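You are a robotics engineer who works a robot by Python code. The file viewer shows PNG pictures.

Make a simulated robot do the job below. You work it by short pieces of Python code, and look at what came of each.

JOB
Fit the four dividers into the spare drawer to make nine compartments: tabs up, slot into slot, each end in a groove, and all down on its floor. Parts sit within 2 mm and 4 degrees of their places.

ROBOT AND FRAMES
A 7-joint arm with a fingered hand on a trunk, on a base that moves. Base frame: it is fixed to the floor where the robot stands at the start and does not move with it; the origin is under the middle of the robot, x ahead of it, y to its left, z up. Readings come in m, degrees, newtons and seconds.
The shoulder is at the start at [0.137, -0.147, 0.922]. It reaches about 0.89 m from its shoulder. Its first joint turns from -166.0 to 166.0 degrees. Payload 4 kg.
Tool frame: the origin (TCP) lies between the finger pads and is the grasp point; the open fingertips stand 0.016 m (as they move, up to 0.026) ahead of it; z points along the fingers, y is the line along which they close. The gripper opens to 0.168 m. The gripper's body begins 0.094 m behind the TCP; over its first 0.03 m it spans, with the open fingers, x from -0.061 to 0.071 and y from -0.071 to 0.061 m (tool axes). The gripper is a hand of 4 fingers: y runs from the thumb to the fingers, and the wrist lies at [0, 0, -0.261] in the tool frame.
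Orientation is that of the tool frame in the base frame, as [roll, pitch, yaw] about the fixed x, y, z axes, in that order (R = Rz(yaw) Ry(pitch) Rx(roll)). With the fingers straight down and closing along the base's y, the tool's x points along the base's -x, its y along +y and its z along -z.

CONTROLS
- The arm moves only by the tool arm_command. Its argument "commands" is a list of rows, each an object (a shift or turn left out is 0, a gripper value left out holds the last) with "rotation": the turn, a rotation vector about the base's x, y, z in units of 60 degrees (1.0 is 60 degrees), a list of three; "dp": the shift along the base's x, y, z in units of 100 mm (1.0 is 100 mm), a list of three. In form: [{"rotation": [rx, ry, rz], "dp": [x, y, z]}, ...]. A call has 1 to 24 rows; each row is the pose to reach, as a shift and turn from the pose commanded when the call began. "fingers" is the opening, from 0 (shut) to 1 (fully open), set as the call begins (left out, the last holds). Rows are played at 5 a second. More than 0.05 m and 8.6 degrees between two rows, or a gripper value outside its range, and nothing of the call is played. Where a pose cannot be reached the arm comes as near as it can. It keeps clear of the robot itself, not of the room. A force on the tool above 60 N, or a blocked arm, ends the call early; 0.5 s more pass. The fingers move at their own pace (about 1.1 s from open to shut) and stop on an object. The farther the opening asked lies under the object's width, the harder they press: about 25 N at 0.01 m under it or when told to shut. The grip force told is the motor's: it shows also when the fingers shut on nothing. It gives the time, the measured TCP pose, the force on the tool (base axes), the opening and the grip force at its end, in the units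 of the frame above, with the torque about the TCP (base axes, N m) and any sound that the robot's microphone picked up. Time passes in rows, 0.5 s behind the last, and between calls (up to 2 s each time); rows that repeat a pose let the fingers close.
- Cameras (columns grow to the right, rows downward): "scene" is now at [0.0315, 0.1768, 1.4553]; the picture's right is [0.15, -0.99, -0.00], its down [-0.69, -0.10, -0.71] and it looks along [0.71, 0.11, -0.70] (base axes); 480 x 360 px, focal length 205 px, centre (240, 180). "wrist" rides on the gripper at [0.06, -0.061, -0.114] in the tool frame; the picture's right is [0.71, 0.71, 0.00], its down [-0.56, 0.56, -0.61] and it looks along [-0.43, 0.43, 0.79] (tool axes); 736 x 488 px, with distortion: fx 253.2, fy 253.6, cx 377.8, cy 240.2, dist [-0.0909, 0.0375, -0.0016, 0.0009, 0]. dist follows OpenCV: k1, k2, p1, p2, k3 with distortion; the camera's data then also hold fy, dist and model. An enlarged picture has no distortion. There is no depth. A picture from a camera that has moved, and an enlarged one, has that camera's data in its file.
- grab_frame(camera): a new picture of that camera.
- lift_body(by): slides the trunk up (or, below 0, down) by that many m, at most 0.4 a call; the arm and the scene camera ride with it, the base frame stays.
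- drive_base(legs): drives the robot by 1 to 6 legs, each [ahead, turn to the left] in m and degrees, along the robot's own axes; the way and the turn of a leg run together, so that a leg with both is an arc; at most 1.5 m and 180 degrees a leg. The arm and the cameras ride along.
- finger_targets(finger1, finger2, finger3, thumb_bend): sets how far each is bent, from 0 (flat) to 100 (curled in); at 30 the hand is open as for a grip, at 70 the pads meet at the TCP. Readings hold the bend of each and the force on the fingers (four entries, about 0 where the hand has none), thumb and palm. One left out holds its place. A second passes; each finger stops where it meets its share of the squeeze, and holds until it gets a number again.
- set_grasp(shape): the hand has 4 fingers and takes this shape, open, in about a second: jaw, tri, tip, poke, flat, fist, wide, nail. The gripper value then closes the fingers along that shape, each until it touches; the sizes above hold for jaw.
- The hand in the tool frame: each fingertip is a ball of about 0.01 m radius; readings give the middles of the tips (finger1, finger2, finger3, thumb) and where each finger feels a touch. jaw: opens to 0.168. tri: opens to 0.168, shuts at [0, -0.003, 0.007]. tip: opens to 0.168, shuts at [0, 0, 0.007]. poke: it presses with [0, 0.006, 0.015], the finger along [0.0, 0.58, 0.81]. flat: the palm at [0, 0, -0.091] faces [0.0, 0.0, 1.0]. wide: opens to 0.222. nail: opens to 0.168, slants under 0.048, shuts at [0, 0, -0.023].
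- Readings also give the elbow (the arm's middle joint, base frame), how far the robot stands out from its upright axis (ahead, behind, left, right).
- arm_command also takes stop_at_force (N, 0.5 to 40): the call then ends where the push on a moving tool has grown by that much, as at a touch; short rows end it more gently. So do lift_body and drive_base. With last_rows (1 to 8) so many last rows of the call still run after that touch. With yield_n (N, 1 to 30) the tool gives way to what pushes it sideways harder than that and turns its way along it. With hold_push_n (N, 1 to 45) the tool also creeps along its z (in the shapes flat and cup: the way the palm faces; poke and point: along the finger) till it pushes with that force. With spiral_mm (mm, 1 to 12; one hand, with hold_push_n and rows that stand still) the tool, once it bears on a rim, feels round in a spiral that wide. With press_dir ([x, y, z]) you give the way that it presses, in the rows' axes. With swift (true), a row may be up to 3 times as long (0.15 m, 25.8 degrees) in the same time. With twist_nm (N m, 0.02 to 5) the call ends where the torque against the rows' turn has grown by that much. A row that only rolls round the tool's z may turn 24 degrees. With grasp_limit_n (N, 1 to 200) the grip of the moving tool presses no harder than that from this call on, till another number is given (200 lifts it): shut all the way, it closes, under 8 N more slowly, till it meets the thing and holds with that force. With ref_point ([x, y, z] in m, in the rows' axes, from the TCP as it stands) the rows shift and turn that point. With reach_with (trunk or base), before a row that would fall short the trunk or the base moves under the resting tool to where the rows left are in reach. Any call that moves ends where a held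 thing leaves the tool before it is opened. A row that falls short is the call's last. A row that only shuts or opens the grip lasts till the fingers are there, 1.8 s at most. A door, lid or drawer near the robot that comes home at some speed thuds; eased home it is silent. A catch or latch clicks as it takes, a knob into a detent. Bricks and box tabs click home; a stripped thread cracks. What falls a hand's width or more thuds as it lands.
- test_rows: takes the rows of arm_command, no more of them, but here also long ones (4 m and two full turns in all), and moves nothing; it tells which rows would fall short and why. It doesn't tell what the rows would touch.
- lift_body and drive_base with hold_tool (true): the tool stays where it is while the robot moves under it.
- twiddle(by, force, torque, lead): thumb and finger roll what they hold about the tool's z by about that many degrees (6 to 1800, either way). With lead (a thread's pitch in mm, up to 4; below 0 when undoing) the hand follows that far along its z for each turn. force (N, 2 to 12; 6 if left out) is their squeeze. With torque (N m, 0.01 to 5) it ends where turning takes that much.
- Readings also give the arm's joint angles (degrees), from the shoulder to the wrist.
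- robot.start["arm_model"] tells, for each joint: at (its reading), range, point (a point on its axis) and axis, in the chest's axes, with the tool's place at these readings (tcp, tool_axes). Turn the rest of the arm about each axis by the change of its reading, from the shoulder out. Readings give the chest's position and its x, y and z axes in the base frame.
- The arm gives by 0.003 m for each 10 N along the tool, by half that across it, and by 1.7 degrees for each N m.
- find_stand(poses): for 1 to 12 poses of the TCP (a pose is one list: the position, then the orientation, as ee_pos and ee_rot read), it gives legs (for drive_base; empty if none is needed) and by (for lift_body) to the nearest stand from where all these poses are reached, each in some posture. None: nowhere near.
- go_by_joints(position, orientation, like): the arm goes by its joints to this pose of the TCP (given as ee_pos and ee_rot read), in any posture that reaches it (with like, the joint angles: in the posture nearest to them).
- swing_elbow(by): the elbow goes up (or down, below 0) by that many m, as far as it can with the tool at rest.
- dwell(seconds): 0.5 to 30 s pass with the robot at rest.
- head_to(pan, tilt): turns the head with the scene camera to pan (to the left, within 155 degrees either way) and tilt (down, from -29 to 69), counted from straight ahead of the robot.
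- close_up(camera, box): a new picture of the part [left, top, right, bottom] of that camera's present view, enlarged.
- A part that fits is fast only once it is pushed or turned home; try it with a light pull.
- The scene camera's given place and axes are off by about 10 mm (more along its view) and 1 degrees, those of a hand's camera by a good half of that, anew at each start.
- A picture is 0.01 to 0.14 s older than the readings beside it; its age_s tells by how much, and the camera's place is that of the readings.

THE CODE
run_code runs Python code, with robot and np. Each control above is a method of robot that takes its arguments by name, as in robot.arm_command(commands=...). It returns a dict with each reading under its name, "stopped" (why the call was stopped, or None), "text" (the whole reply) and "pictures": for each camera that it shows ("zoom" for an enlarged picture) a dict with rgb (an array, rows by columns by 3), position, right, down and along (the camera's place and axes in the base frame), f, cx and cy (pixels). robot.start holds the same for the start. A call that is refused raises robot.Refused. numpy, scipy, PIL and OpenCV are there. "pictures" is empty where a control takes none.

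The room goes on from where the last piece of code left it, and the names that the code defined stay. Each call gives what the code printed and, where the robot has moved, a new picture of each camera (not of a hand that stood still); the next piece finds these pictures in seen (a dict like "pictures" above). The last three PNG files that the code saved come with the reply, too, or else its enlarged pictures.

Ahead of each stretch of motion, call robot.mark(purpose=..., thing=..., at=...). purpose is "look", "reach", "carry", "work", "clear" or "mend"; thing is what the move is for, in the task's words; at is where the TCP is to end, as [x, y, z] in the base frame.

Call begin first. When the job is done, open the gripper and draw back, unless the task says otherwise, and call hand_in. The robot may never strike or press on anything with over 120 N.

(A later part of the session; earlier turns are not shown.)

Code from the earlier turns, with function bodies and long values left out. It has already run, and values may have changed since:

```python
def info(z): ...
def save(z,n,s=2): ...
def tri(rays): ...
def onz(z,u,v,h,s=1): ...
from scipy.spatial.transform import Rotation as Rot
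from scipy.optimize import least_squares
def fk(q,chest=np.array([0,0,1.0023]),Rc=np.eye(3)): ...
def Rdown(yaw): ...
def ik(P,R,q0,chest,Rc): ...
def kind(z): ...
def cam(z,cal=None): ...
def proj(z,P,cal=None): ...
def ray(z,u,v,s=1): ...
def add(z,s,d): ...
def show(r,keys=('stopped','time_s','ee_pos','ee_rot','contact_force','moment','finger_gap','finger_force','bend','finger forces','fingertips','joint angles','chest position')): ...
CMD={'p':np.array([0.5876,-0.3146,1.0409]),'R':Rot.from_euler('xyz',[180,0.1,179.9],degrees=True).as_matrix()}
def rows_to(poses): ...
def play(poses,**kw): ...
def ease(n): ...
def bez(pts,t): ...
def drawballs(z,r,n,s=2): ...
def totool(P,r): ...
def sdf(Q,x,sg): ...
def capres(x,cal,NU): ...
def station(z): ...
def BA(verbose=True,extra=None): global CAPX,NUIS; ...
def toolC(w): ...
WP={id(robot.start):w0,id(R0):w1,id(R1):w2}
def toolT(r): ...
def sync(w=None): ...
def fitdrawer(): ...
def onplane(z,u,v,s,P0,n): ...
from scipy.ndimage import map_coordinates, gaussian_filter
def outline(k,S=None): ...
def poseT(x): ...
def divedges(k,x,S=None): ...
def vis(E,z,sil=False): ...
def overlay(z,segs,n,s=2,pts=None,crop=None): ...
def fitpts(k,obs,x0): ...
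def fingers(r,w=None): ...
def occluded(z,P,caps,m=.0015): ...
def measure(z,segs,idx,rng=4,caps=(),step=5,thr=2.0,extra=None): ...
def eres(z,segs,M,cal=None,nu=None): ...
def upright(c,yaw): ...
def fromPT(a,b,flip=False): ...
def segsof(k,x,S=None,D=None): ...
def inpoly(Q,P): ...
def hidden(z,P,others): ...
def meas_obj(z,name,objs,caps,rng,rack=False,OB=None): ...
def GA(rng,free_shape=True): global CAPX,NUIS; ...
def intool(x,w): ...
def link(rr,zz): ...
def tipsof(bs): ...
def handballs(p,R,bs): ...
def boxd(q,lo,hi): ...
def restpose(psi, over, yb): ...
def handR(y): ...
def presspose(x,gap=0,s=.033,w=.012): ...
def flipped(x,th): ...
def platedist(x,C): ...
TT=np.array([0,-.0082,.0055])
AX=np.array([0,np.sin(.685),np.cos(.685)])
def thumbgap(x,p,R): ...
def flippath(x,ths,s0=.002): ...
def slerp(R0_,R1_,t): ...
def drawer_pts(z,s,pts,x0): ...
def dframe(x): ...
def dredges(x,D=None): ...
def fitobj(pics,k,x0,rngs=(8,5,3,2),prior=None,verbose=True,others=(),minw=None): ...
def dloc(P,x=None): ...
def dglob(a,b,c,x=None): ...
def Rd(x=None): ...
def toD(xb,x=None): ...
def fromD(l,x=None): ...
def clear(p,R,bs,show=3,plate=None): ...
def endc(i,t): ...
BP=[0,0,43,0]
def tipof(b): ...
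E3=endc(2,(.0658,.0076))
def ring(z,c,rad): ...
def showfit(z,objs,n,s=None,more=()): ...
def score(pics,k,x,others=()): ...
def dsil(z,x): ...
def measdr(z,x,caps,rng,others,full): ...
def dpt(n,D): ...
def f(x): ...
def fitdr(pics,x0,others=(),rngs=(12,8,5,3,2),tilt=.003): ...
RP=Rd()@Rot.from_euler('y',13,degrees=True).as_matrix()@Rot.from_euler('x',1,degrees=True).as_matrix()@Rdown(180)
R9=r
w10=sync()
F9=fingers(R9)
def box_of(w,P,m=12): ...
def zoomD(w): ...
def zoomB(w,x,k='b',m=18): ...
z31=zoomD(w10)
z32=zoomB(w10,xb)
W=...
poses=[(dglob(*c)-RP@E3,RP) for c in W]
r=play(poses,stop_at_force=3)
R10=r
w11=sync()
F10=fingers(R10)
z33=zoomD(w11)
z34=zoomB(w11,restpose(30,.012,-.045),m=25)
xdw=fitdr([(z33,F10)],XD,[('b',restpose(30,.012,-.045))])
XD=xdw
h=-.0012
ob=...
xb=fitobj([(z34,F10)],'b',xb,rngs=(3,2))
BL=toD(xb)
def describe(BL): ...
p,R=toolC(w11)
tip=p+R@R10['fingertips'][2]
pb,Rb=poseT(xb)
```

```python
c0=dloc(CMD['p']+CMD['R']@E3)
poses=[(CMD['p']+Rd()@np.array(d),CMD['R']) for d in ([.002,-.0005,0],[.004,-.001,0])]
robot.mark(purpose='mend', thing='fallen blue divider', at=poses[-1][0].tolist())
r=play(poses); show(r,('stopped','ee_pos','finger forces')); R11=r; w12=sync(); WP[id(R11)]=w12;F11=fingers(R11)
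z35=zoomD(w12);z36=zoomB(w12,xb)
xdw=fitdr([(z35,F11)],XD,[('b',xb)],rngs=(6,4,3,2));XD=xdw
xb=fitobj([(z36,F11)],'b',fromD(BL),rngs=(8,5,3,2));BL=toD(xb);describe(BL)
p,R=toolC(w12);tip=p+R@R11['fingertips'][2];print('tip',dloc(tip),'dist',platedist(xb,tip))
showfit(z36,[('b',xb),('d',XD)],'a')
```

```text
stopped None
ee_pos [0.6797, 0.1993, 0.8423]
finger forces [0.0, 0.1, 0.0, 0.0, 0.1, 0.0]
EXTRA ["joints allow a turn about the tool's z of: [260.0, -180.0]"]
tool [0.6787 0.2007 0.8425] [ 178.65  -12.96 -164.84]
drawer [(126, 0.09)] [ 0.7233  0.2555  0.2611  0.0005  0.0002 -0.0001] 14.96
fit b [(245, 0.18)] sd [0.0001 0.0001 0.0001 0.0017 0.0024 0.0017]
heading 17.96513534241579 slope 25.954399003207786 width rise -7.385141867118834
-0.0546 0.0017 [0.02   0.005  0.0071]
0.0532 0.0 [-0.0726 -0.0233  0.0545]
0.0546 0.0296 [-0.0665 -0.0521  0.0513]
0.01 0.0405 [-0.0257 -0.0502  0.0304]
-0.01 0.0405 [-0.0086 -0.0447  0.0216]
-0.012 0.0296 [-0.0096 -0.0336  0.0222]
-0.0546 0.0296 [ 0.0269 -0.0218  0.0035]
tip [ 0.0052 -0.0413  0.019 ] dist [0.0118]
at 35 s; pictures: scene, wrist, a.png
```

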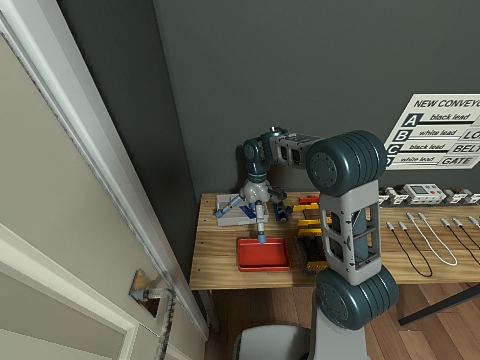

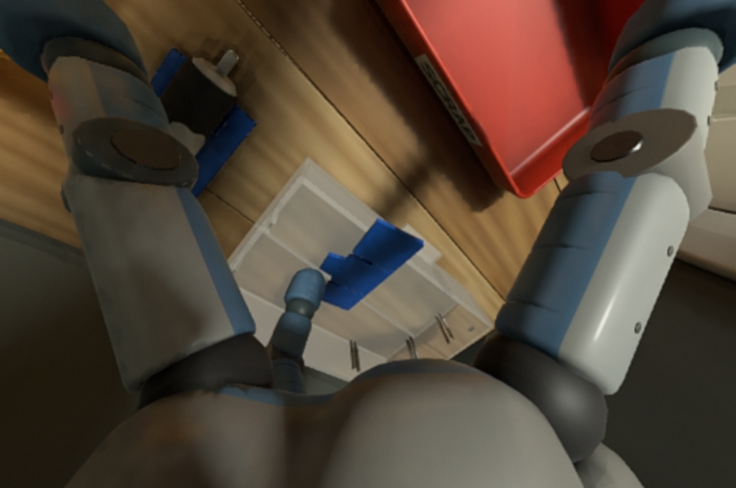

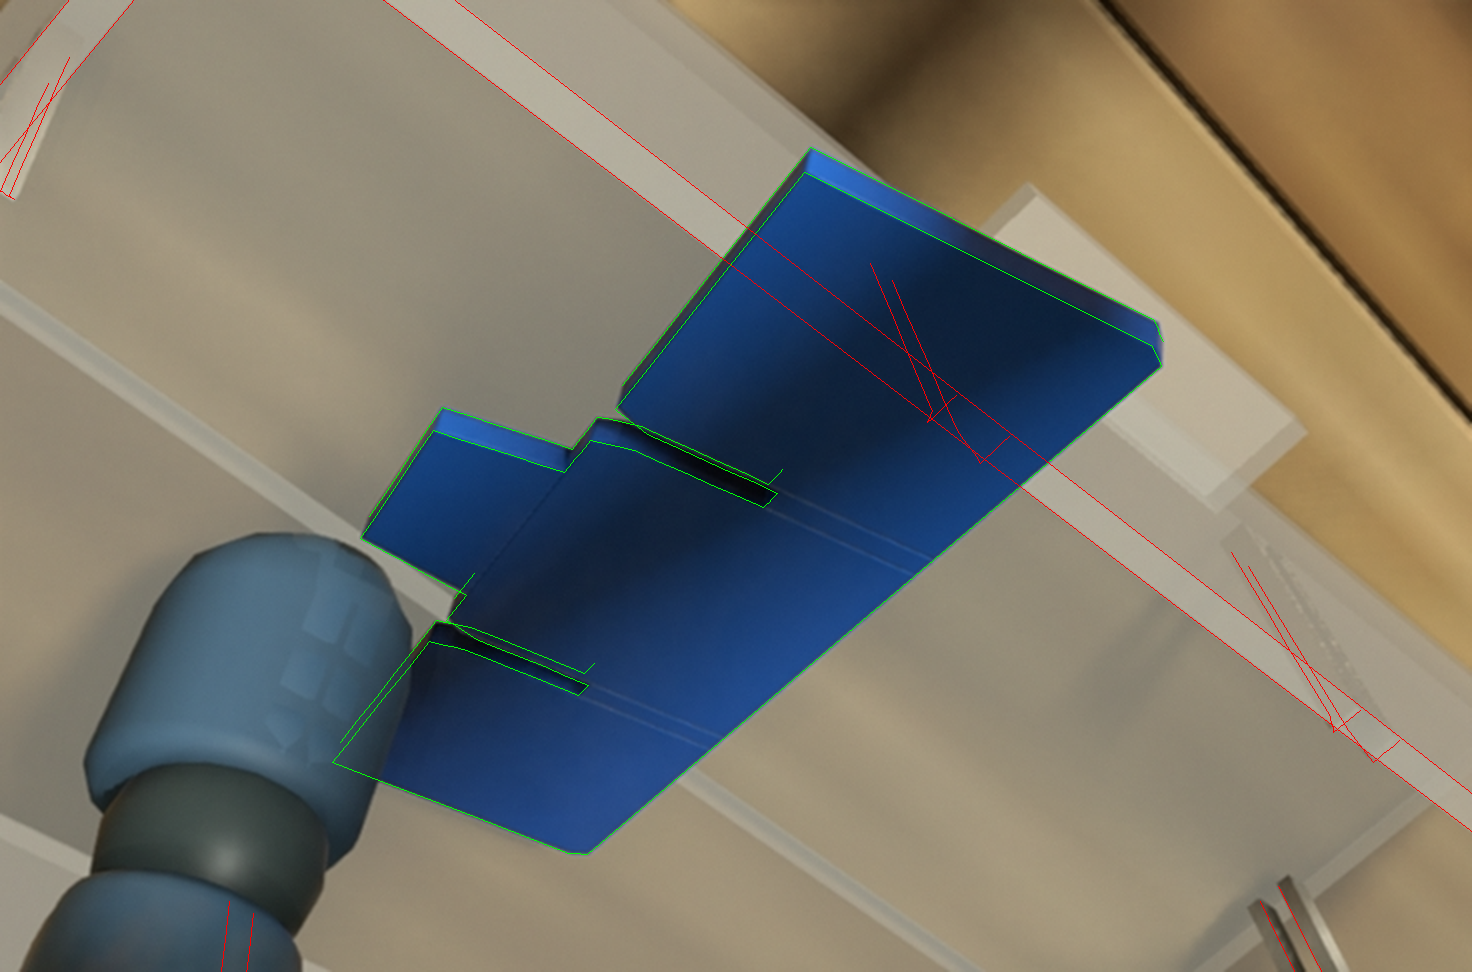

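```python
from scipy.optimize import brentq
def rotabout(x,P,axis,ang):
    p,R=poseT(x);Q=Rot.from_rotvec(axis/np.linalg.norm(axis)*ang).as_matrix();return np.r_[P+Q@(p-P),Rot.from_matrix(Q@R).as_rotvec()]
def W_(x,q): p,R=poseT(x);return p+R@np.array(q)
def stage0(x):
    sr=brentq(lambda s:dloc(W_(x,[s,.0012,0]))[0]+.055,-.05,.06);Pr=W_(x,[sr,.0012,0]);Pt=W_(x,[-.0546,.0012,.0296]);ax=Pr-Pt
    a=brentq(lambda a:dloc(W_(rotabout(x,Pr,ax,a),[-.0532,.0012,0]))[2]-.0025,-.05,.4);return Pr,ax,a
def closest(x,C):
    p,R=poseT(x);L=(np.atleast_2d(C)-p)@R;P=outline('b');a,b=P,np.roll(P,-1,0);Q=L[:,[0,2]]
    t=np.clip(((Q[:,None]-a)*(b-a)).sum(2)/((b-a)**2).sum(1),0,1);N=a+t[...,None]*(b-a);j=np.linalg.norm(Q[:,None]-N,axis=2).argmin(1);N=N[np.arange(len(Q)),j];ins=inpoly(Q,P);N[ins]=Q[ins]
    S=np.c_[N[:,0],np.clip(L[:,1],-.0012,.0012),N[:,1]];d=np.linalg.norm(L-S,axis=1);i=d.argmin();return d[i],S[i],i
DD=np.linspace(0,.03,61)
def thumbc(x,p,R):
    C=p+(TT-np.outer(DD,AX))@R.T;d,S,i=closest(x,C);P=W_(x,S);return d-.0094,S,(C[i]-P)/d,DD[i]
def handpose(yaw,lean,pitch): return Rd()@Rot.from_euler('z',yaw,degrees=True).as_matrix()@Rot.from_euler('y',pitch,degrees=True).as_matrix()@Rot.from_euler('x',lean,degrees=True).as_matrix()@Rdown(180)
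def planflip(x,ball0,R0_,thend=78,th0=None,pitch_end=4):
    # states of the plate
    Pr,ax,a=stage0(x);X=[rotabout(x,Pr,ax,a*t) for t in np.linspace(0,1,5)];x0=X[-1];TH=[0]*5
    w0_=np.degrees(np.arcsin(poseT(x0)[1][2,2]/np.sqrt(1-poseT(x0)[1][2,0]**2)))
    for th in np.linspace(0,thend-w0_,40)[1:]: X.append(flipped(x0,th));TH.append(th+w0_)
    y=-poseT(X[-1])[1][:,1];Re=handR(y);Re=Rot.from_rotvec(y*np.radians(pitch_end)).as_matrix()@Re
    p,R=ball0-R0_@TT,R0_;out=[]
    for i,xx in enumerate(X):
        if i:
            g,S,n,d=thumbc(X[i-1],p,R);Rn=slerp(R0_,Re,np.clip(TH[i]/40,0,1));p=W_(xx,S)+Rn@R.T@(p-W_(X[i-1],S));R=Rn
        for _ in range(3): g,S,n,d=thumbc(xx,p,R);p=p-n*g
        out.append((TH[i],p,R,xx,S,d))
    return out
RV=handpose(15,5,4);print(RV)
pb,Rb=poseT(xb);tipc=W_(xb,[.002,0,.0405]);out_=RV@[0,-1,0];out_[2]=0;out_/=np.linalg.norm(out_)
ball0=tipc+out_*.004+[0,0,-.0112]
FP=planflip(xb,ball0,RV);BV=[1,43,14,71.2]
for th,p_,R_,xx,S,d in FP[::4]+[FP[-1]]:
    print(round(th),dloc(p_+R_@TT),'contact',S,round(d,4),clear(p_,R_,BV,4),'f2',round(min(platedist(xx,c)[0]-rad for i,c,rad in handballs(p_,R_,BV) if i==1),3))
print(Rot.from_matrix(FP[-1][2]).as_euler('xyz',degrees=True))
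b0=FP[0][1]+RV@TT
for dd,dz in ((.011,.03),(.011,.012),(.009,.006),(.005,.001),(.002,0)):
    p_=b0+out_*dd+[0,0,dz]-RV@TT;print(dloc(p_+RV@TT),round(thumbc(xb,p_,RV)[0],4),clear(p_,RV,BV,4))
```

```text
[[-0.8643 -0.4922 -0.1036]
 [-0.4982  0.8661  0.041 ]
 [ 0.0696  0.0871 -0.9938]]
0 [-0.0178 -0.0518  0.0157] contact [-0.0018  0.0012  0.0405] 0.003 [((3, 'right'), np.float64(-2.6)), ((3, 'floor'), np.float64(-1.6)), ((3, 'ribs'), np.float64(2.6)), ((1, 'front'), np.float64(5.1))] f2 0.021
0 [-0.0156 -0.0514  0.02  ] contact [-0.0022  0.0012  0.0405] 0.003 [((3, 'right'), np.float64(0.7)), ((3, 'floor'), np.float64(2.8)), ((3, 'ribs'), np.float64(6.1)), ((1, 'front'), np.float64(7.3))] f2 0.02
9 [-0.0133 -0.0499  0.0248] contact [-0.0022  0.0012  0.0405] 0.003 [((3, 'right'), np.float64(4.1)), ((3, 'floor'), np.float64(7.4)), ((2, 'wall'), np.float64(8.2)), ((3, 'ribs'), np.float64(9.7))] f2 0.021
17 [-0.0112 -0.0477  0.0294] contact [-0.0022  0.0012  0.0405] 0.003 [((2, 'wall'), np.float64(5.9)), ((3, 'right'), np.float64(7.7)), ((3, 'floor'), np.float64(12.0)), ((1, 'ribs'), np.float64(12.4))] f2 0.023
25 [-0.0095 -0.0448  0.0338] contact [-0.0022  0.0012  0.0405] 0.003 [((2, 'wall'), np.float64(4.0)), ((3, 'right'), np.float64(11.9)), ((1, 'ribs'), np.float64(15.1)), ((1, 'front'), np.float64(15.5))] f2 0.027
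33 [-0.0082 -0.0414  0.038 ] contact [-0.0023  0.0012  0.0405] 0.003 [((2, 'wall'), np.float64(2.5)), ((3, 'right'), np.float64(16.5)), ((1, 'front'), np.float64(18.3)), ((1, 'ribs'), np.float64(18.5))] f2 0.033
41 [-0.0073 -0.0376  0.0416] contact [-0.0033  0.0012  0.0369] 0.0 [((2, 'wall'), np.float64(1.6)), ((3, 'right'), np.float64(21.1)), ((1, 'front'), np.float64(21.1)), ((1, 'ribs'), np.float64(22.2))] f2 0.038
49 [-0.0067 -0.0337  0.0447] contact [-0.0033  0.0012  0.0356] 0.0 [((2, 'wall'), np.float64(1.3)), ((1, 'front'), np.float64(22.8)), ((1, 'ribs'), np.float64(24.5)), ((3, 'right'), np.float64(26.0))] f2 0.043
56 [-0.0065 -0.0297  0.0473] contact [-0.0033  0.0012  0.0343] 0.0 [((2, 'wall'), np.float64(1.4)), ((1, 'front'), np.float64(24.1)), ((1, 'ribs'), np.float64(26.4)), ((3, 'floor'), np.float64(29.7))] f2 0.048
64 [-0.0067 -0.0255  0.0493] contact [-0.0033  0.0012  0.033 ] 0.0 [((2, 'wall'), np.float64(1.9)), ((1, 'front'), np.float64(25.0)), ((1, 'ribs'), np.float64(27.8)), ((3, 'floor'), np.float64(31.6))] f2 0.051
72 [-0.0072 -0.0214  0.0507] contact [-0.0033  0.0012  0.0317] 0.0 [((2, 'wall'), np.float64(2.8)), ((1, 'front'), np.float64(25.3)), ((1, 'ribs'), np.float64(29.0)), ((1, 'left'), np.float64(29.8))] f2 0.053
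78 [-0.0078 -0.0183  0.0514] contact [-0.0033  0.0012  0.0307] 0.0 [((2, 'wall'), np.float64(3.6)), ((1, 'front'), np.float64(25.2)), ((1, 'left'), np.float64(27.5)), ((1, 'ribs'), np.float64(29.9))] f2 0.053
[ 169.5245   -3.9335 -152.0553]
[-0.0151 -0.0625  0.0457] 0.0119 [((3, 'right'), np.float64(6.1)), ((3, 'ribs'), np.float64(9.3)), ((2, 'wall'), np.float64(9.5)), ((1, 'front'), np.float64(9.6))]
[-0.0151 -0.0625  0.0277] 0.0054 [((3, 'right'), np.float64(-3.2)), ((3, 'ribs'), np.float64(1.2)), ((1, 'front'), np.float64(7.9)), ((2, 'wall'), np.float64(9.5))]
[-0.0156 -0.0605  0.0217] 0.0043 [((3, 'right'), np.float64(-5.4)), ((3, 'ribs'), np.float64(0.7)), ((3, 'floor'), np.float64(4.4)), ((1, 'front'), np.float64(7.4))]
[-0.0166 -0.0567  0.0167] 0.0029 [((3, 'right'), np.float64(-4.9)), ((3, 'floor'), np.float64(-0.6)), ((3, 'ribs'), np.float64(0.3)), ((1, 'front'), np.float64(6.4))]
[-0.0173 -0.0538  0.0157] 0.0014 [((3, 'right'), np.float64(-4.1)), ((3, 'floor'), np.float64(-1.6)), ((3, 'ribs'), np.float64(1.8)), ((1, 'front'), np.float64(5.6))]
at 35 s; pictures: none, as the robot has not moved
```

```python
BV=[1,27,17,71.2]
def mkplan(xb):
    RV=handpose(11,2,4);tipc=W_(xb,[.0045,0,.0405]);out_=RV@[0,-1,0];out_[2]=0;out_/=np.linalg.norm(out_)
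    FP=planflip(xb,tipc+out_*.004+[0,0,-.0118],RV);b0=FP[0][1]+RV@TT
    AP=[b0+out_*dd+[0,0,dz]-RV@TT for dd,dz in ((.008,.042),(.008,.03),(.008,.02),(.008,.012),(.0065,.006),(.004,.002),(.002,0))]
    return RV,FP,AP
RV,FP,AP=mkplan(xb)
for p_ in AP: print(dloc(p_+RV@TT),round(thumbc(xb,p_,RV)[0],4),clear(p_,RV,BV,5))
for th,p_,R_,xx,S,d in FP[::6]+[FP[-1]]: print(round(th),dloc(p_+R_@TT),'contact',S,round(d,4),clear(p_,R_,BV,3))
A,RA=CMD['p'].copy(),CMD['R'].copy();T2=AP[0]+[0,0,.012]
poses=[(bez([A,A+Rd()@[.003,-.003,.03],A+Rd()@[.003,-.005,.055],T2+[0,0,.01],T2],t),slerp(RA,RV,np.clip((t-.2)/.8,0,1))) for t in ease(9)]
for p_,R_ in poses: print(clear(p_,R_,BP,2,xb))
for b in np.linspace(0,1,6): print('sweep',clear(T2,RV,list(np.array(BP)*(1-b)+np.array(BV)*b),2,xb))
```

```text
[-0.0187 -0.0602  0.0584] 0.0201 [((2, 'wall'), np.float64(14.4)), ((1, 'front'), np.float64(15.3)), ((3, 'right'), np.float64(16.0)), ((3, 'ribs'), np.float64(19.4)), ((1, 'ribs'), np.float64(21.5))]
[-0.0187 -0.0602  0.0464] 0.0097 [((1, 'front'), np.float64(6.9)), ((3, 'right'), np.float64(8.9)), ((1, 'ribs'), np.float64(10.8)), ((3, 'ribs'), np.float64(11.5)), ((2, 'wall'), np.float64(14.4))]
[-0.0187 -0.0602  0.0364] 0.0035 [((1, 'ribs'), np.float64(3.2)), ((1, 'front'), np.float64(3.9)), ((3, 'right'), np.float64(5.3)), ((3, 'ribs'), np.float64(5.4)), ((2, 'wall'), np.float64(14.4))]
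[-0.0187 -0.0602  0.0284] 0.0022 [((1, 'ribs'), np.float64(-0.0)), ((3, 'right'), np.float64(0.3)), ((3, 'ribs'), np.float64(2.9)), ((1, 'front'), np.float64(3.9)), ((3, 'floor'), np.float64(11.3))]
[-0.019  -0.0587  0.0224] 0.0018 [((3, 'right'), np.float64(-2.1)), ((1, 'ribs'), np.float64(-0.4)), ((3, 'ribs'), np.float64(1.2)), ((1, 'front'), np.float64(3.6)), ((3, 'floor'), np.float64(5.3))]
[-0.0195 -0.0563  0.0184] 0.0017 [((3, 'right'), np.float64(-2.2)), ((1, 'ribs'), np.float64(-0.3)), ((3, 'ribs'), np.float64(0.4)), ((3, 'floor'), np.float64(1.3)), ((1, 'front'), np.float64(3.1))]
[-0.0198 -0.0543  0.0164] 0.0015 [((3, 'right'), np.float64(-2.0)), ((3, 'floor'), np.float64(-0.7)), ((1, 'ribs'), np.float64(0.1)), ((3, 'ribs'), np.float64(1.4)), ((1, 'front'), np.float64(2.7))]
0 [-0.0202 -0.0523  0.0164] contact [0.0012 0.0012 0.0405] 0.004 [((3, 'floor'), np.float64(-0.7)), ((3, 'right'), np.float64(-0.7)), ((1, 'ribs'), np.float64(0.5))]
5 [-0.0167 -0.0512  0.0232] contact [0.0007 0.0012 0.0405] 0.004 [((3, 'right'), np.float64(3.8)), ((1, 'ribs'), np.float64(4.0)), ((1, 'front'), np.float64(5.6))]
17 [-0.0134 -0.048   0.0302] contact [0.0005 0.0012 0.0405] 0.004 [((1, 'front'), np.float64(8.2)), ((3, 'right'), np.float64(8.8)), ((1, 'ribs'), np.float64(10.0))]
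29 [-0.0109 -0.0434  0.0367] contact [0.0003 0.0012 0.0405] 0.004 [((2, 'wall'), np.float64(8.4)), ((1, 'front'), np.float64(13.1)), ((3, 'right'), np.float64(15.0))]
41 [-0.0093 -0.0377  0.0423] contact [-0.0012  0.0012  0.0362] 0.0 [((2, 'wall'), np.float64(7.4)), ((1, 'front'), np.float64(19.8)), ((1, 'left'), np.float64(20.8))]
52 [-0.0087 -0.032   0.0466] contact [-0.0012  0.0012  0.0343] 0.0 [((2, 'wall'), np.float64(7.2)), ((1, 'left'), np.float64(20.1)), ((1, 'front'), np.float64(23.3))]
64 [-0.0088 -0.0259  0.0498] contact [-0.0012  0.0012  0.0323] 0.0 [((2, 'wall'), np.float64(7.8)), ((1, 'left'), np.float64(19.8)), ((1, 'front'), np.float64(25.6))]
76 [-0.0097 -0.0198  0.0517] contact [-0.0012  0.0012  0.0304] 0.0 [((2, 'wall'), np.float64(9.1)), ((1, 'left'), np.float64(19.7)), ((1, 'front'), np.float64(26.6))]
78 [-0.0099 -0.0188  0.0519] contact [-0.0012  0.0012  0.0301] 0.0 [((2, 'wall'), np.float64(9.4)), ((1, 'left'), np.float64(19.7)), ((1, 'front'), np.float64(26.6))]
[((2, 'plate'), np.float64(5.2)), ((2, 'floor'), np.float64(12.7))]
[((2, 'plate'), np.float64(12.8)), ((2, 'floor'), np.float64(23.6))]
[((2, 'plate'), np.float64(23.8)), ((2, 'back'), np.float64(27.8))]
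[((2, 'back'), np.float64(27.0)), ((2, 'ribs'), np.float64(34.9))]
[((2, 'back'), np.float64(24.3)), ((2, 'ribs'), np.float64(34.4))]
[((2, 'back'), np.float64(20.3)), ((2, 'ribs'), np.float64(32.3))]
[((2, 'back'), np.float64(16.1)), ((2, 'ribs'), np.float64(29.5))]
[((2, 'back'), np.float64(12.7)), ((2, 'ribs'), np.float64(26.6))]
[((2, 'back'), np.float64(10.7)), ((2, 'ribs'), np.float64(24.4))]
sweep [((2, 'back'), np.float64(10.7)), ((2, 'ribs'), np.float64(24.4))]
sweep [((2, 'back'), np.float64(9.4)), ((2, 'ribs'), np.float64(23.3))]
sweep [((2, 'back'), np.float64(11.8)), ((3, 'roller'), np.float64(21.6))]
sweep [((2, 'back'), np.float64(17.8)), ((3, 'roller'), np.float64(20.3))]
sweep [((3, 'right'), np.float64(10.9)), ((3, 'ribs'), np.float64(20.5))]
sweep [((2, 'wall'), np.float64(14.4)), ((3, 'right'), np.float64(23.9))]
at 35 s; pictures: none, as the robot has not moved
```

```python
def mkplan(xb):
    RV=handpose(9.5,2,4);tipc=W_(xb,[.0045,0,.0405]);out_=RV@[0,-1,0];out_[2]=0;out_/=np.linalg.norm(out_)
    FP=planflip(xb,tipc+out_*.004+[0,0,-.0118],RV);b0=FP[0][1]+RV@TT
    AP=[b0+out_*dd+[0,0,dz]-RV@TT for dd,dz in ((.008,.042),(.008,.03),(.008,.02),(.008,.012),(.0065,.006),(.004,.002),(.002,0))]
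    return RV,FP,AP
RV,FP,AP=mkplan(xb);T2=AP[0]+[0,0,.012]
poses=[(bez([A,A+Rd()@[.003,-.003,.03],A+Rd()@[.003,-.005,.055],T2+[0,0,.01],T2],t),slerp(RA,RV,np.clip((t-.2)/.8,0,1))) for t in ease(9)]
robot.mark(purpose='mend', thing='fallen blue divider', at=T2.tolist())
r=play(poses); show(r,('stopped','ee_pos','ee_rot'))
def setf(bs,tol=2.2,n=4):
    r=robot.finger_targets(**{k:v for k,v in zip(('finger1','finger2','finger3','thumb_bend'),bs) if v is not None})
    for i in range(n):
        e=max(abs(a-b) for a,b in zip(r['bend'],bs) if b is not None)
        if e<tol: break
        r=robot.dwell(seconds=float(np.clip(e/22,.5,3)))
    show(r,('bend','fingertips','finger forces'));return r
R12=setf([None,27,17,71.2]); w13=sync(); WP[id(R12)]=w13;F12=fingers(R12)
z37=zoomD(w13);z38=zoomB(w13,xb)
XD=fitdr([(z37,F12)],XD,[('b',xb)],rngs=(8,5,3,2))
xb=fitobj([(z38,F12)],'b',fromD(BL),rngs=(4,3,2));print(toD(xb),BL)
p,R=toolC(w13);print('thumb',dloc(p+R@R12['fingertips'][3]))
showfit(z37,[('b',xb),('d',XD)],'a',more=ring(z37,p+R@R12['fingertips'][3],.0094))
```

```text
stopped None
ee_pos [0.717, 0.1979, 0.8773]
ee_rot [178.2, -4.4, -155.7]
EXTRA ["joints allow a turn about the tool's z of: [270.0, -100.0]"]
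bend [1.0, 27.0, 18.0, 72.0]
fingertips [[0.1257, 0.0004, -0.0154], [0.0002, 0.0975, 0.0055], [-0.1102, 0.0005, -0.0014], [-0.0004, -0.0084, 0.0061]]
finger forces [0.0, 0.0, 0.0, 0.0, 0.0, 0.1]
EXTRA ['mean force: [-0.3, 0.41, 0.24]']
tool [0.7164 0.1978 0.8769] [ 178.18   -4.28 -155.77]
drawer [(161, 0.14)] [ 0.7236  0.254   0.2598 -0.0011  0.0003  0.0004] 14.89
fit b [(183, 0.19)] sd [0.0001 0.0002 0.0002 0.0026 0.0041 0.0026]
[-0.0269 -0.0087  0.0317  0.7853 -2.1218  1.9784] [-0.0271 -0.0085  0.0312  0.7839 -2.1227  1.9778]
thumb [-0.0202 -0.0605  0.0707]
at 40 s; pictures: scene, wrist, a.png
```

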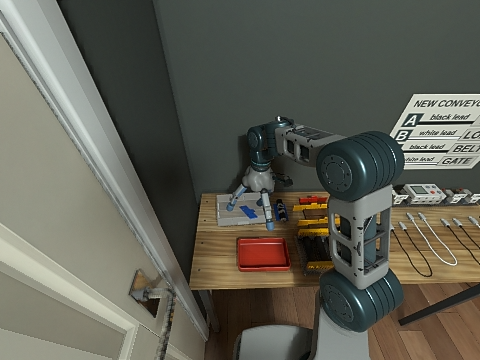

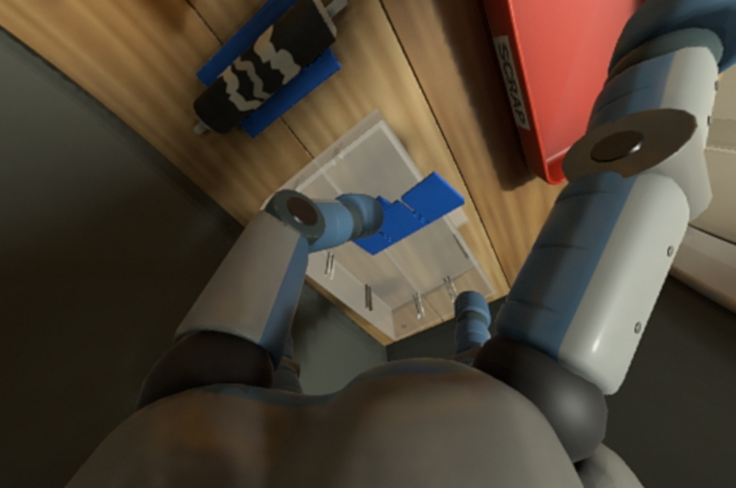

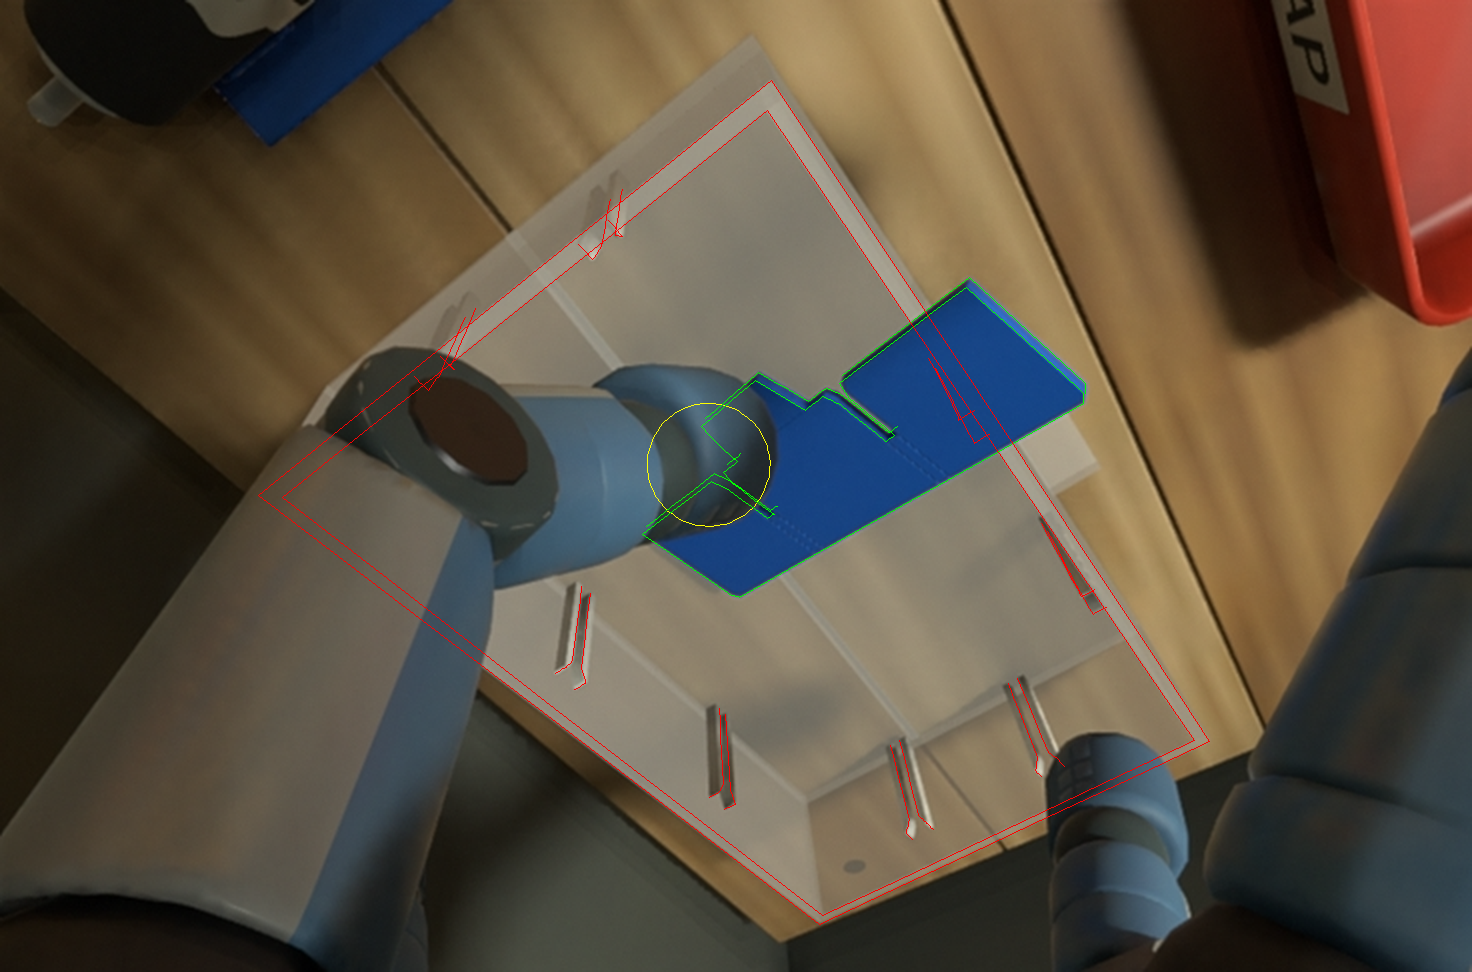

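```python
xb=fromD(BL);RV,FP,AP=mkplan(xb)
poses=[(p_,RV) for p_ in AP]
robot.mark(purpose='mend', thing='fallen blue divider', at=AP[-1].tolist())
def look(r,x0,k='b',rngs=(8,5,3,2),drng=(6,4,3,2),n='a'):
    global XD
    w=sync();WP[id(r)]=w;F=fingers(r);zd=zoomD(w);zb=zoomB(w,x0,k)
    old=XD;XD=fitdr([(zd,F)],XD,[(k,x0)],rngs=drng)
    x=fitobj([(zb,F)],k,x0,rngs=rngs);p,R=toolC(w)
    showfit(zb,[(k,x),('d',XD)],n);return w,x,zb,zd
r=play(poses,stop_at_force=2.5); show(r,('stopped','ee_pos','finger forces','contact_force','touch')); R13=r
w14,xb2,z39,z40=look(R13,xb);describe(toD(xb2));p,R=toolC(w14);print('thumb',dloc(p+R@TT),thumbc(xb2,p,R))
```

```text
stopped stopped in row 7: the force on the tool changed by as much as was asked; the commanded pose now lies on the row's line, as far along as the tool got
ee_pos [0.7172, 0.2024, 0.8252]
finger forces [0.0, 0.0, 0.0, 0.0, 0.9, 0.0]
contact_force [-0.2, 0.8, 0.6]
touch [None, None, None, [0.0016, -0.0423, -0.0205]]
EXTRA ['touch: [-, -, -, [0.0016, -0.0423, -0.0205]]', "joints allow a turn about the tool's z of: [260.0, -100.0]", "stopped in row 7: the force on the tool changed by as much as was asked; the commanded pose now lies on the row's line, as far along as the tool got"]
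tool [0.7169 0.2034 0.8247] [ 177.9    -3.79 -155.83]
drawer [(86, 0.19)] [ 0.724   0.2547  0.2584 -0.0005  0.0007  0.0015] 14.8
fit b [(265, 0.3)] sd [0.     0.0001 0.0001 0.0026 0.0028 0.0016]
heading 17.732514004922198 slope 25.588237080333496 width rise -6.302650402011863
-0.0546 0.0017 [0.0197 0.0032 0.0089]
0.0532 0.0 [-0.0734 -0.0247  0.0557]
0.0546 0.0296 [-0.0671 -0.0535  0.0531]
0.01 0.0405 [-0.026  -0.0518  0.0326]
-0.01 0.0405 [-0.0089 -0.0463  0.024 ]
-0.012 0.0296 [-0.0099 -0.0352  0.0243]
-0.0546 0.0296 [ 0.0267 -0.0235  0.0059]
thumb [-0.019  -0.0557  0.0186] (np.float64(0.001217946585407692), array([-0.0001,  0.0012,  0.0405]), array([ 0.1303, -0.7656, -0.63  ]), np.float64(0.0025))
at 43 s; pictures: scene, wrist, a.png
```

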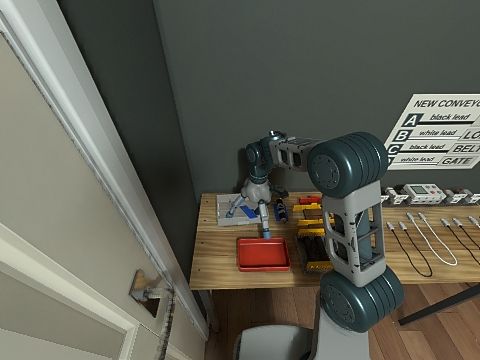

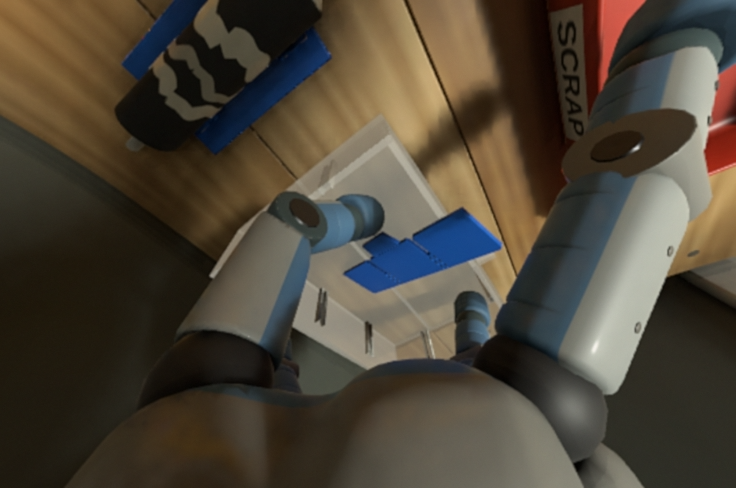

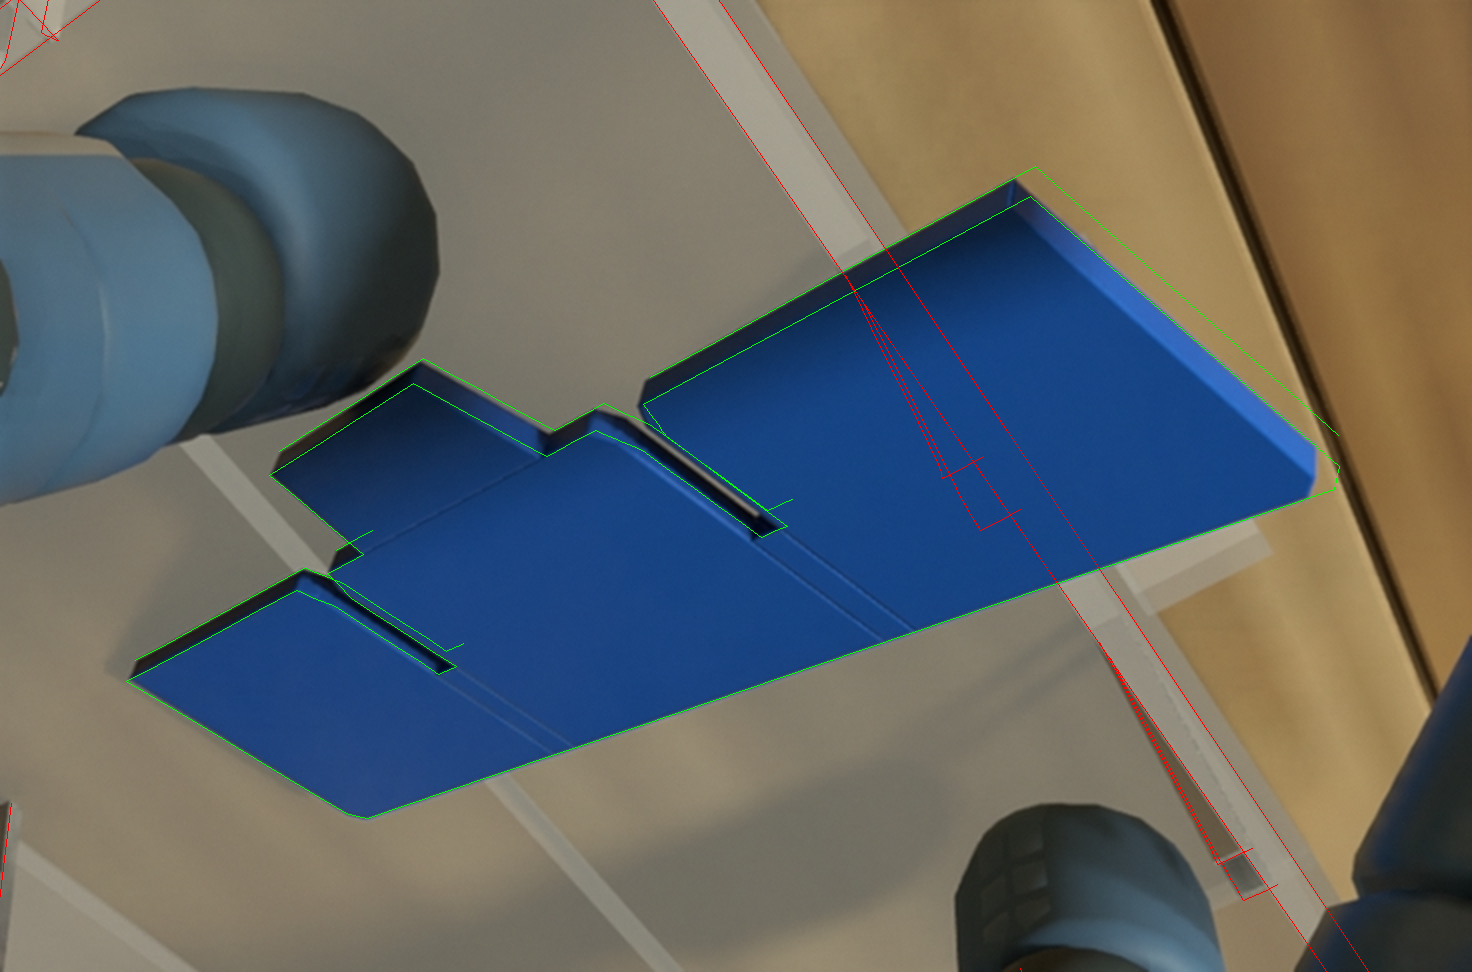

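```python
def colmask(z,k):
    I=z['rgb'].astype(float);S=I.sum(2)+30
    f,t={'b':((I[...,2]-I[...,0])/S,.14),'y':((I[...,1]-I[...,2])/S,.235),'r':((I[...,0]-I[...,1])/S,.3)}[k]
    return 1/(1+np.exp(-(f-t)/.02))
def coarse(pics,k,x0,rngs=(20,12,7,4),prior=None,others=()):
    x=np.array(x0,float);ZM=[]
    for z,caps in pics:
        m=gaussian_filter(colmask(z,k),1.0)*100;ZM.append((dict(z,_g=[m]),caps))
    for rng in rngs:
        E=divedges(k,x);Pn=outline(k);MS=[]
        for z,caps in ZM:
            idx=[i for i in vis(E,z,sil=True) if not(abs(Pn[i//2][0]-Pn[(i//2+1)%len(Pn)][0])<.003 and abs(Pn[i//2][0])<.05 and max(Pn[i//2][1],Pn[(i//2+1)%len(Pn)][1])<.035)]
            MS.append((z,measure(z,E,idx,rng*(1 if kind(z)=='wrist' else .4),caps,step=8,thr=12,extra=lambda P,q:~hidden(z,P,others))))
        def f(y):
            E=divedges(k,y);res=[eres(z,E,M)*.5 for z,M in MS]+[(y-x0)/np.array([.003]*3+[.08]*3)]
            if prior: res.append(prior(y))
            return np.concatenate(res)
        x=least_squares(f,x,loss='soft_l1',f_scale=max(rng/10,.5),x_scale=[.001]*3+[.02]*3).x
    return x
def fitdiv(pics,k,x0,rngs=(20,12,7,4),prior=None,others=()):
    return fitobj(pics,k,coarse(pics,k,x0,rngs,prior,others),rngs=(2.5,2,1.5),prior=prior,others=others)
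def look(r,x0,k='b',rngs=(20,12,7,4),drng=(6,4,3,2),n='a',others=()):
    global XD
    w=sync();WP[id(r)]=w;F=fingers(r);zd=zoomD(w);zb=zoomB(w,x0,k)
    XD=fitdr([(zd,F)],XD,[(k,x0)]+list(others),rngs=drng)
    x=fitdiv([(zb,F)],k,x0,rngs=rngs)
    showfit(zb,[(k,x),('d',XD)],n);return w,x,zb,zd
xb=fitdiv([(z39,fingers(R13))],'b',fromD(BL));BL=toD(xb);describe(BL);p,R=toolC(w14);print(thumbc(xb,p,R))
RV,FP,AP=mkplan(xb)
sel=[0,2,4,6,8,10,12,14,16,18,20,22]
print([round(FP[i][0]) for i in sel])
poses=[(FP[i][1],FP[i][2]) for i in sel];poses=[(CMD['p']*.5+poses[0][0]*.5+[0,0,.001],poses[0][1])]+poses
robot.mark(purpose='mend', thing='fallen blue divider', at=poses[-1][0].tolist())
r=play(poses); show(r,('stopped','ee_pos','finger forces','contact_force','touch')); R14=r
w15,xb2,z41,z42=look(R14,FP[sel[-1]][3]);describe(toD(xb2));p,R=toolC(w15);print('thumb',dloc(p+R@TT),thumbc(xb2,p,R))
```

```text
fit b [(286, 0.27)] sd [0.     0.0001 0.0001 0.0021 0.0021 0.0014]
heading 17.861255187166257 slope 25.686272805999277 width rise -7.3128822827911
-0.0546 0.0017 [0.021  0.0048 0.0072]
0.0532 0.0 [-0.0719 -0.0233  0.0542]
0.0546 0.0296 [-0.0659 -0.0521  0.051 ]
0.01 0.0405 [-0.0249 -0.0503  0.0302]
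-0.01 0.0405 [-0.0078 -0.0448  0.0216]
-0.012 0.0296 [-0.0087 -0.0337  0.0221]
-0.0546 0.0296 [ 0.0278 -0.0219  0.0036]
(np.float64(0.0009812353740004682), array([0.0015, 0.0012, 0.0405]), array([ 0.129 , -0.7645, -0.6316]), np.float64(0.0005))
[0, 0, 0, 5, 9, 13, 17, 21, 25, 29, 33, 37]
stopped None
ee_pos [0.7232, 0.2198, 0.8476]
finger forces [0.1, 0.0, 0.1, 0.1, 0.0, 0.0]
contact_force [0.5, 0.3, 1.4]
EXTRA ["joints allow a turn about the tool's z of: [260.0, -160.0]"]
tool [0.7233 0.2206 0.8475] [ 170.16   -3.99 -152.04]
drawer [(175, 0.17)] [ 0.7239  0.2545  0.2627 -0.0002 -0.001   0.0009] 15.05
fit b [(239, 0.27)] sd [0.0002 0.0004 0.0004 0.0064 0.0025 0.0036]
heading 21.665185428462664 slope 27.839310338329682 width rise 26.372759065297725
-0.0546 0.0017 [0.0204 0.0143 0.0032]
0.0532 0.0 [-0.0692 -0.0197  0.0527]
0.0546 0.0296 [-0.0545 -0.0413  0.0665]
0.01 0.0405 [-0.0119 -0.0346  0.0505]
-0.01 0.0405 [ 0.0045 -0.0281  0.0412]
-0.012 0.0296 [ 0.0003 -0.0196  0.0354]
-0.0546 0.0296 [ 0.0353 -0.0056  0.0155]
thumb [-0.0083 -0.0396  0.04  ] (np.float64(-4.587326064218154e-05), array([0.0037, 0.0012, 0.0405]), array([ 0.0429, -0.6943, -0.7184]), np.float64(0.0))
at 46 s; pictures: scene, wrist, a.png
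```

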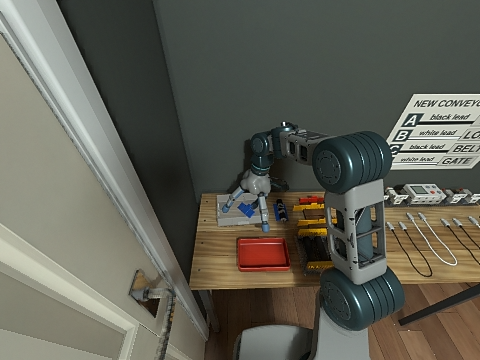

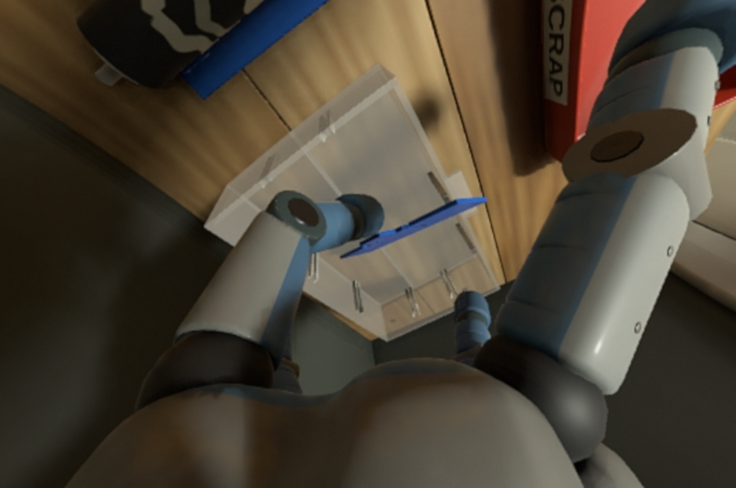

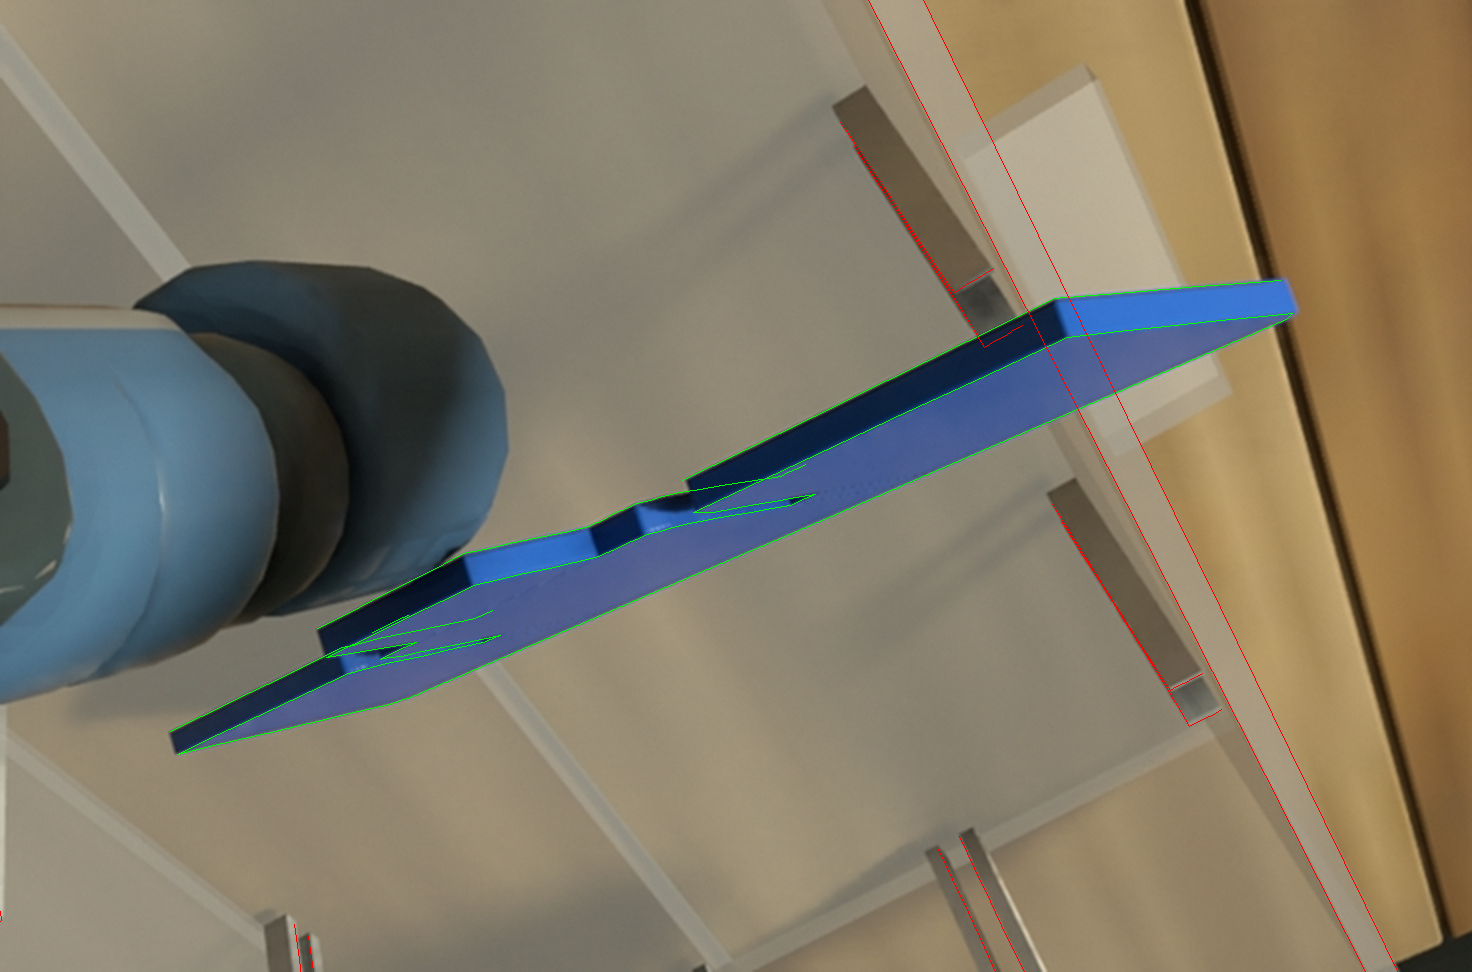

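```python
def theta(x): R=poseT(x)[1];return np.degrees(np.arctan2(R[2,2],-R[2,1]))
def contflip(x,p,R,thend,thfinal,pitch=4,slip=0,n=20,rotspan=.7):
    t0=theta(x);X=[flipped(x,t) for t in np.linspace(0,thend-t0,n+1)]
    y=-poseT(flipped(x,thfinal-t0))[1][:,1];Re=Rot.from_rotvec(y*np.radians(pitch)).as_matrix()@handR(y);R0_=R.copy();out=[]
    for i,xx in enumerate(X):
        if i:
            g,S,nn,d=thumbc(X[i-1],p,R);Rn=slerp(R0_,Re,min(1,i/n/rotspan));p=W_(xx,S)+Rn@R.T@(p-W_(X[i-1],S));R=Rn
            if i>n/2: p=p-poseT(xx)[1][:,2]*slip/(n/2)
        for _ in range(3): g,S,nn,d=thumbc(xx,p,R);p=p-nn*g
        out.append((theta(xx),p,R,xx,S,d))
    return out
xb=xb2;p,R=toolC(w15);FP=contflip(xb,p,R,54,68,slip=.001)
for th,p_,R_,xx,S,d in FP[::4]: print(round(th),dloc(p_+R_@TT),'contact',S,round(d,4),clear(p_,R_,BV,3))
poses=[(q[1],q[2]) for q in FP[2::2]];print(Rot.from_matrix(poses[-1][1]).as_euler('xyz',degrees=True))
print(robot.test_rows(commands=rows_to(poses))['text'])
robot.mark(purpose='mend', thing='fallen blue divider', at=poses[-1][0].tolist())
r=play(poses); show(r,('stopped','ee_pos','finger forces','contact_force','touch','joint angles')); R15=r
w16,xb2,z43,z44=look(R15,FP[-1][3],rngs=(30,20,12,7,4));describe(toD(xb2));p,R=toolC(w16);print('theta',theta(xb2),'thumb',dloc(p+R@TT),thumbc(xb2,p,R))
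```

```text
30 [-0.0083 -0.0397  0.0399] contact [0.0037 0.0012 0.0405] 0.0 [((2, 'wall'), np.float64(5.8)), ((1, 'front'), np.float64(18.4)), ((3, 'right'), np.float64(18.8))]
35 [-0.0078 -0.0372  0.0422] contact [0.0036 0.0012 0.0402] 0.0 [((2, 'wall'), np.float64(5.2)), ((3, 'right'), np.float64(20.4)), ((1, 'left'), np.float64(23.5))]
40 [-0.0075 -0.0346  0.0442] contact [0.0034 0.0012 0.039 ] 0.0 [((2, 'wall'), np.float64(4.8)), ((3, 'right'), np.float64(21.6)), ((3, 'floor'), np.float64(26.3))]
44 [-0.0075 -0.0318  0.0458] contact [0.0032 0.0012 0.0376] 0.0 [((2, 'wall'), np.float64(4.7)), ((3, 'right'), np.float64(21.6)), ((4, 'wall'), np.float64(26.5))]
49 [-0.0077 -0.029   0.0473] contact [0.0032 0.0012 0.0362] 0.0 [((2, 'wall'), np.float64(4.9)), ((3, 'right'), np.float64(22.5)), ((4, 'wall'), np.float64(25.5))]
54 [-0.008  -0.0263  0.0486] contact [0.0032 0.0012 0.035 ] 0.0 [((2, 'wall'), np.float64(5.4)), ((3, 'right'), np.float64(24.8)), ((4, 'wall'), np.float64(25.9))]
[ 160.6253   -3.7742 -152.6766]
every row is in reach
fingertips at the last pose, as now bent (base frame): [[0.612, 0.17, 0.88], [0.68, 0.315, 0.884], [0.82, 0.281, 0.852], [0.723, 0.226, 0.849]]
stopped None
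ee_pos [0.7199, 0.2307, 0.8581]
finger forces [0.0, 0.0, 0.0, 0.1, 0.0, 0.1]
contact_force [-0.8, -0.2, -0.1]
joint angles [11.5, -34.0, 27.7, 94.5, -37.1, 57.8, -62.4]
EXTRA ["joints allow a turn about the tool's z of: [250.0, -160.0]"]
tool [0.7202 0.2313 0.8589] [ 160.89   -3.97 -152.85]
drawer [(182, 0.26)] [ 0.724   0.2543  0.2611  0.0011 -0.0004  0.0007] 14.96
fit b [(164, 0.06)] sd [0.0002 0.0002 0.0002 0.0048 0.002  0.0042]
heading 22.573384334630656 slope 27.65251102446428 width rise 44.65287242740172
-0.0546 0.0017 [0.0203 0.0162 0.0037]
0.0532 0.0 [-0.0689 -0.0198  0.0525]
0.0546 0.0296 [-0.0531 -0.0327  0.0739]
0.01 0.0405 [-0.0103 -0.0221  0.0609]
-0.01 0.0405 [ 0.006  -0.0153  0.0516]
-0.012 0.0296 [ 0.0014 -0.01    0.043 ]
-0.0546 0.0296 [0.0363 0.0045 0.0232]
theta 52.49994542315137 thumb [-0.0088 -0.0271  0.049 ] (np.float64(8.879736361056337e-05), array([0.005 , 0.0012, 0.0351]), array([ 0.259 , -0.8015, -0.539 ]), np.float64(0.0))
at 48 s; pictures: scene, wrist, a.png
```

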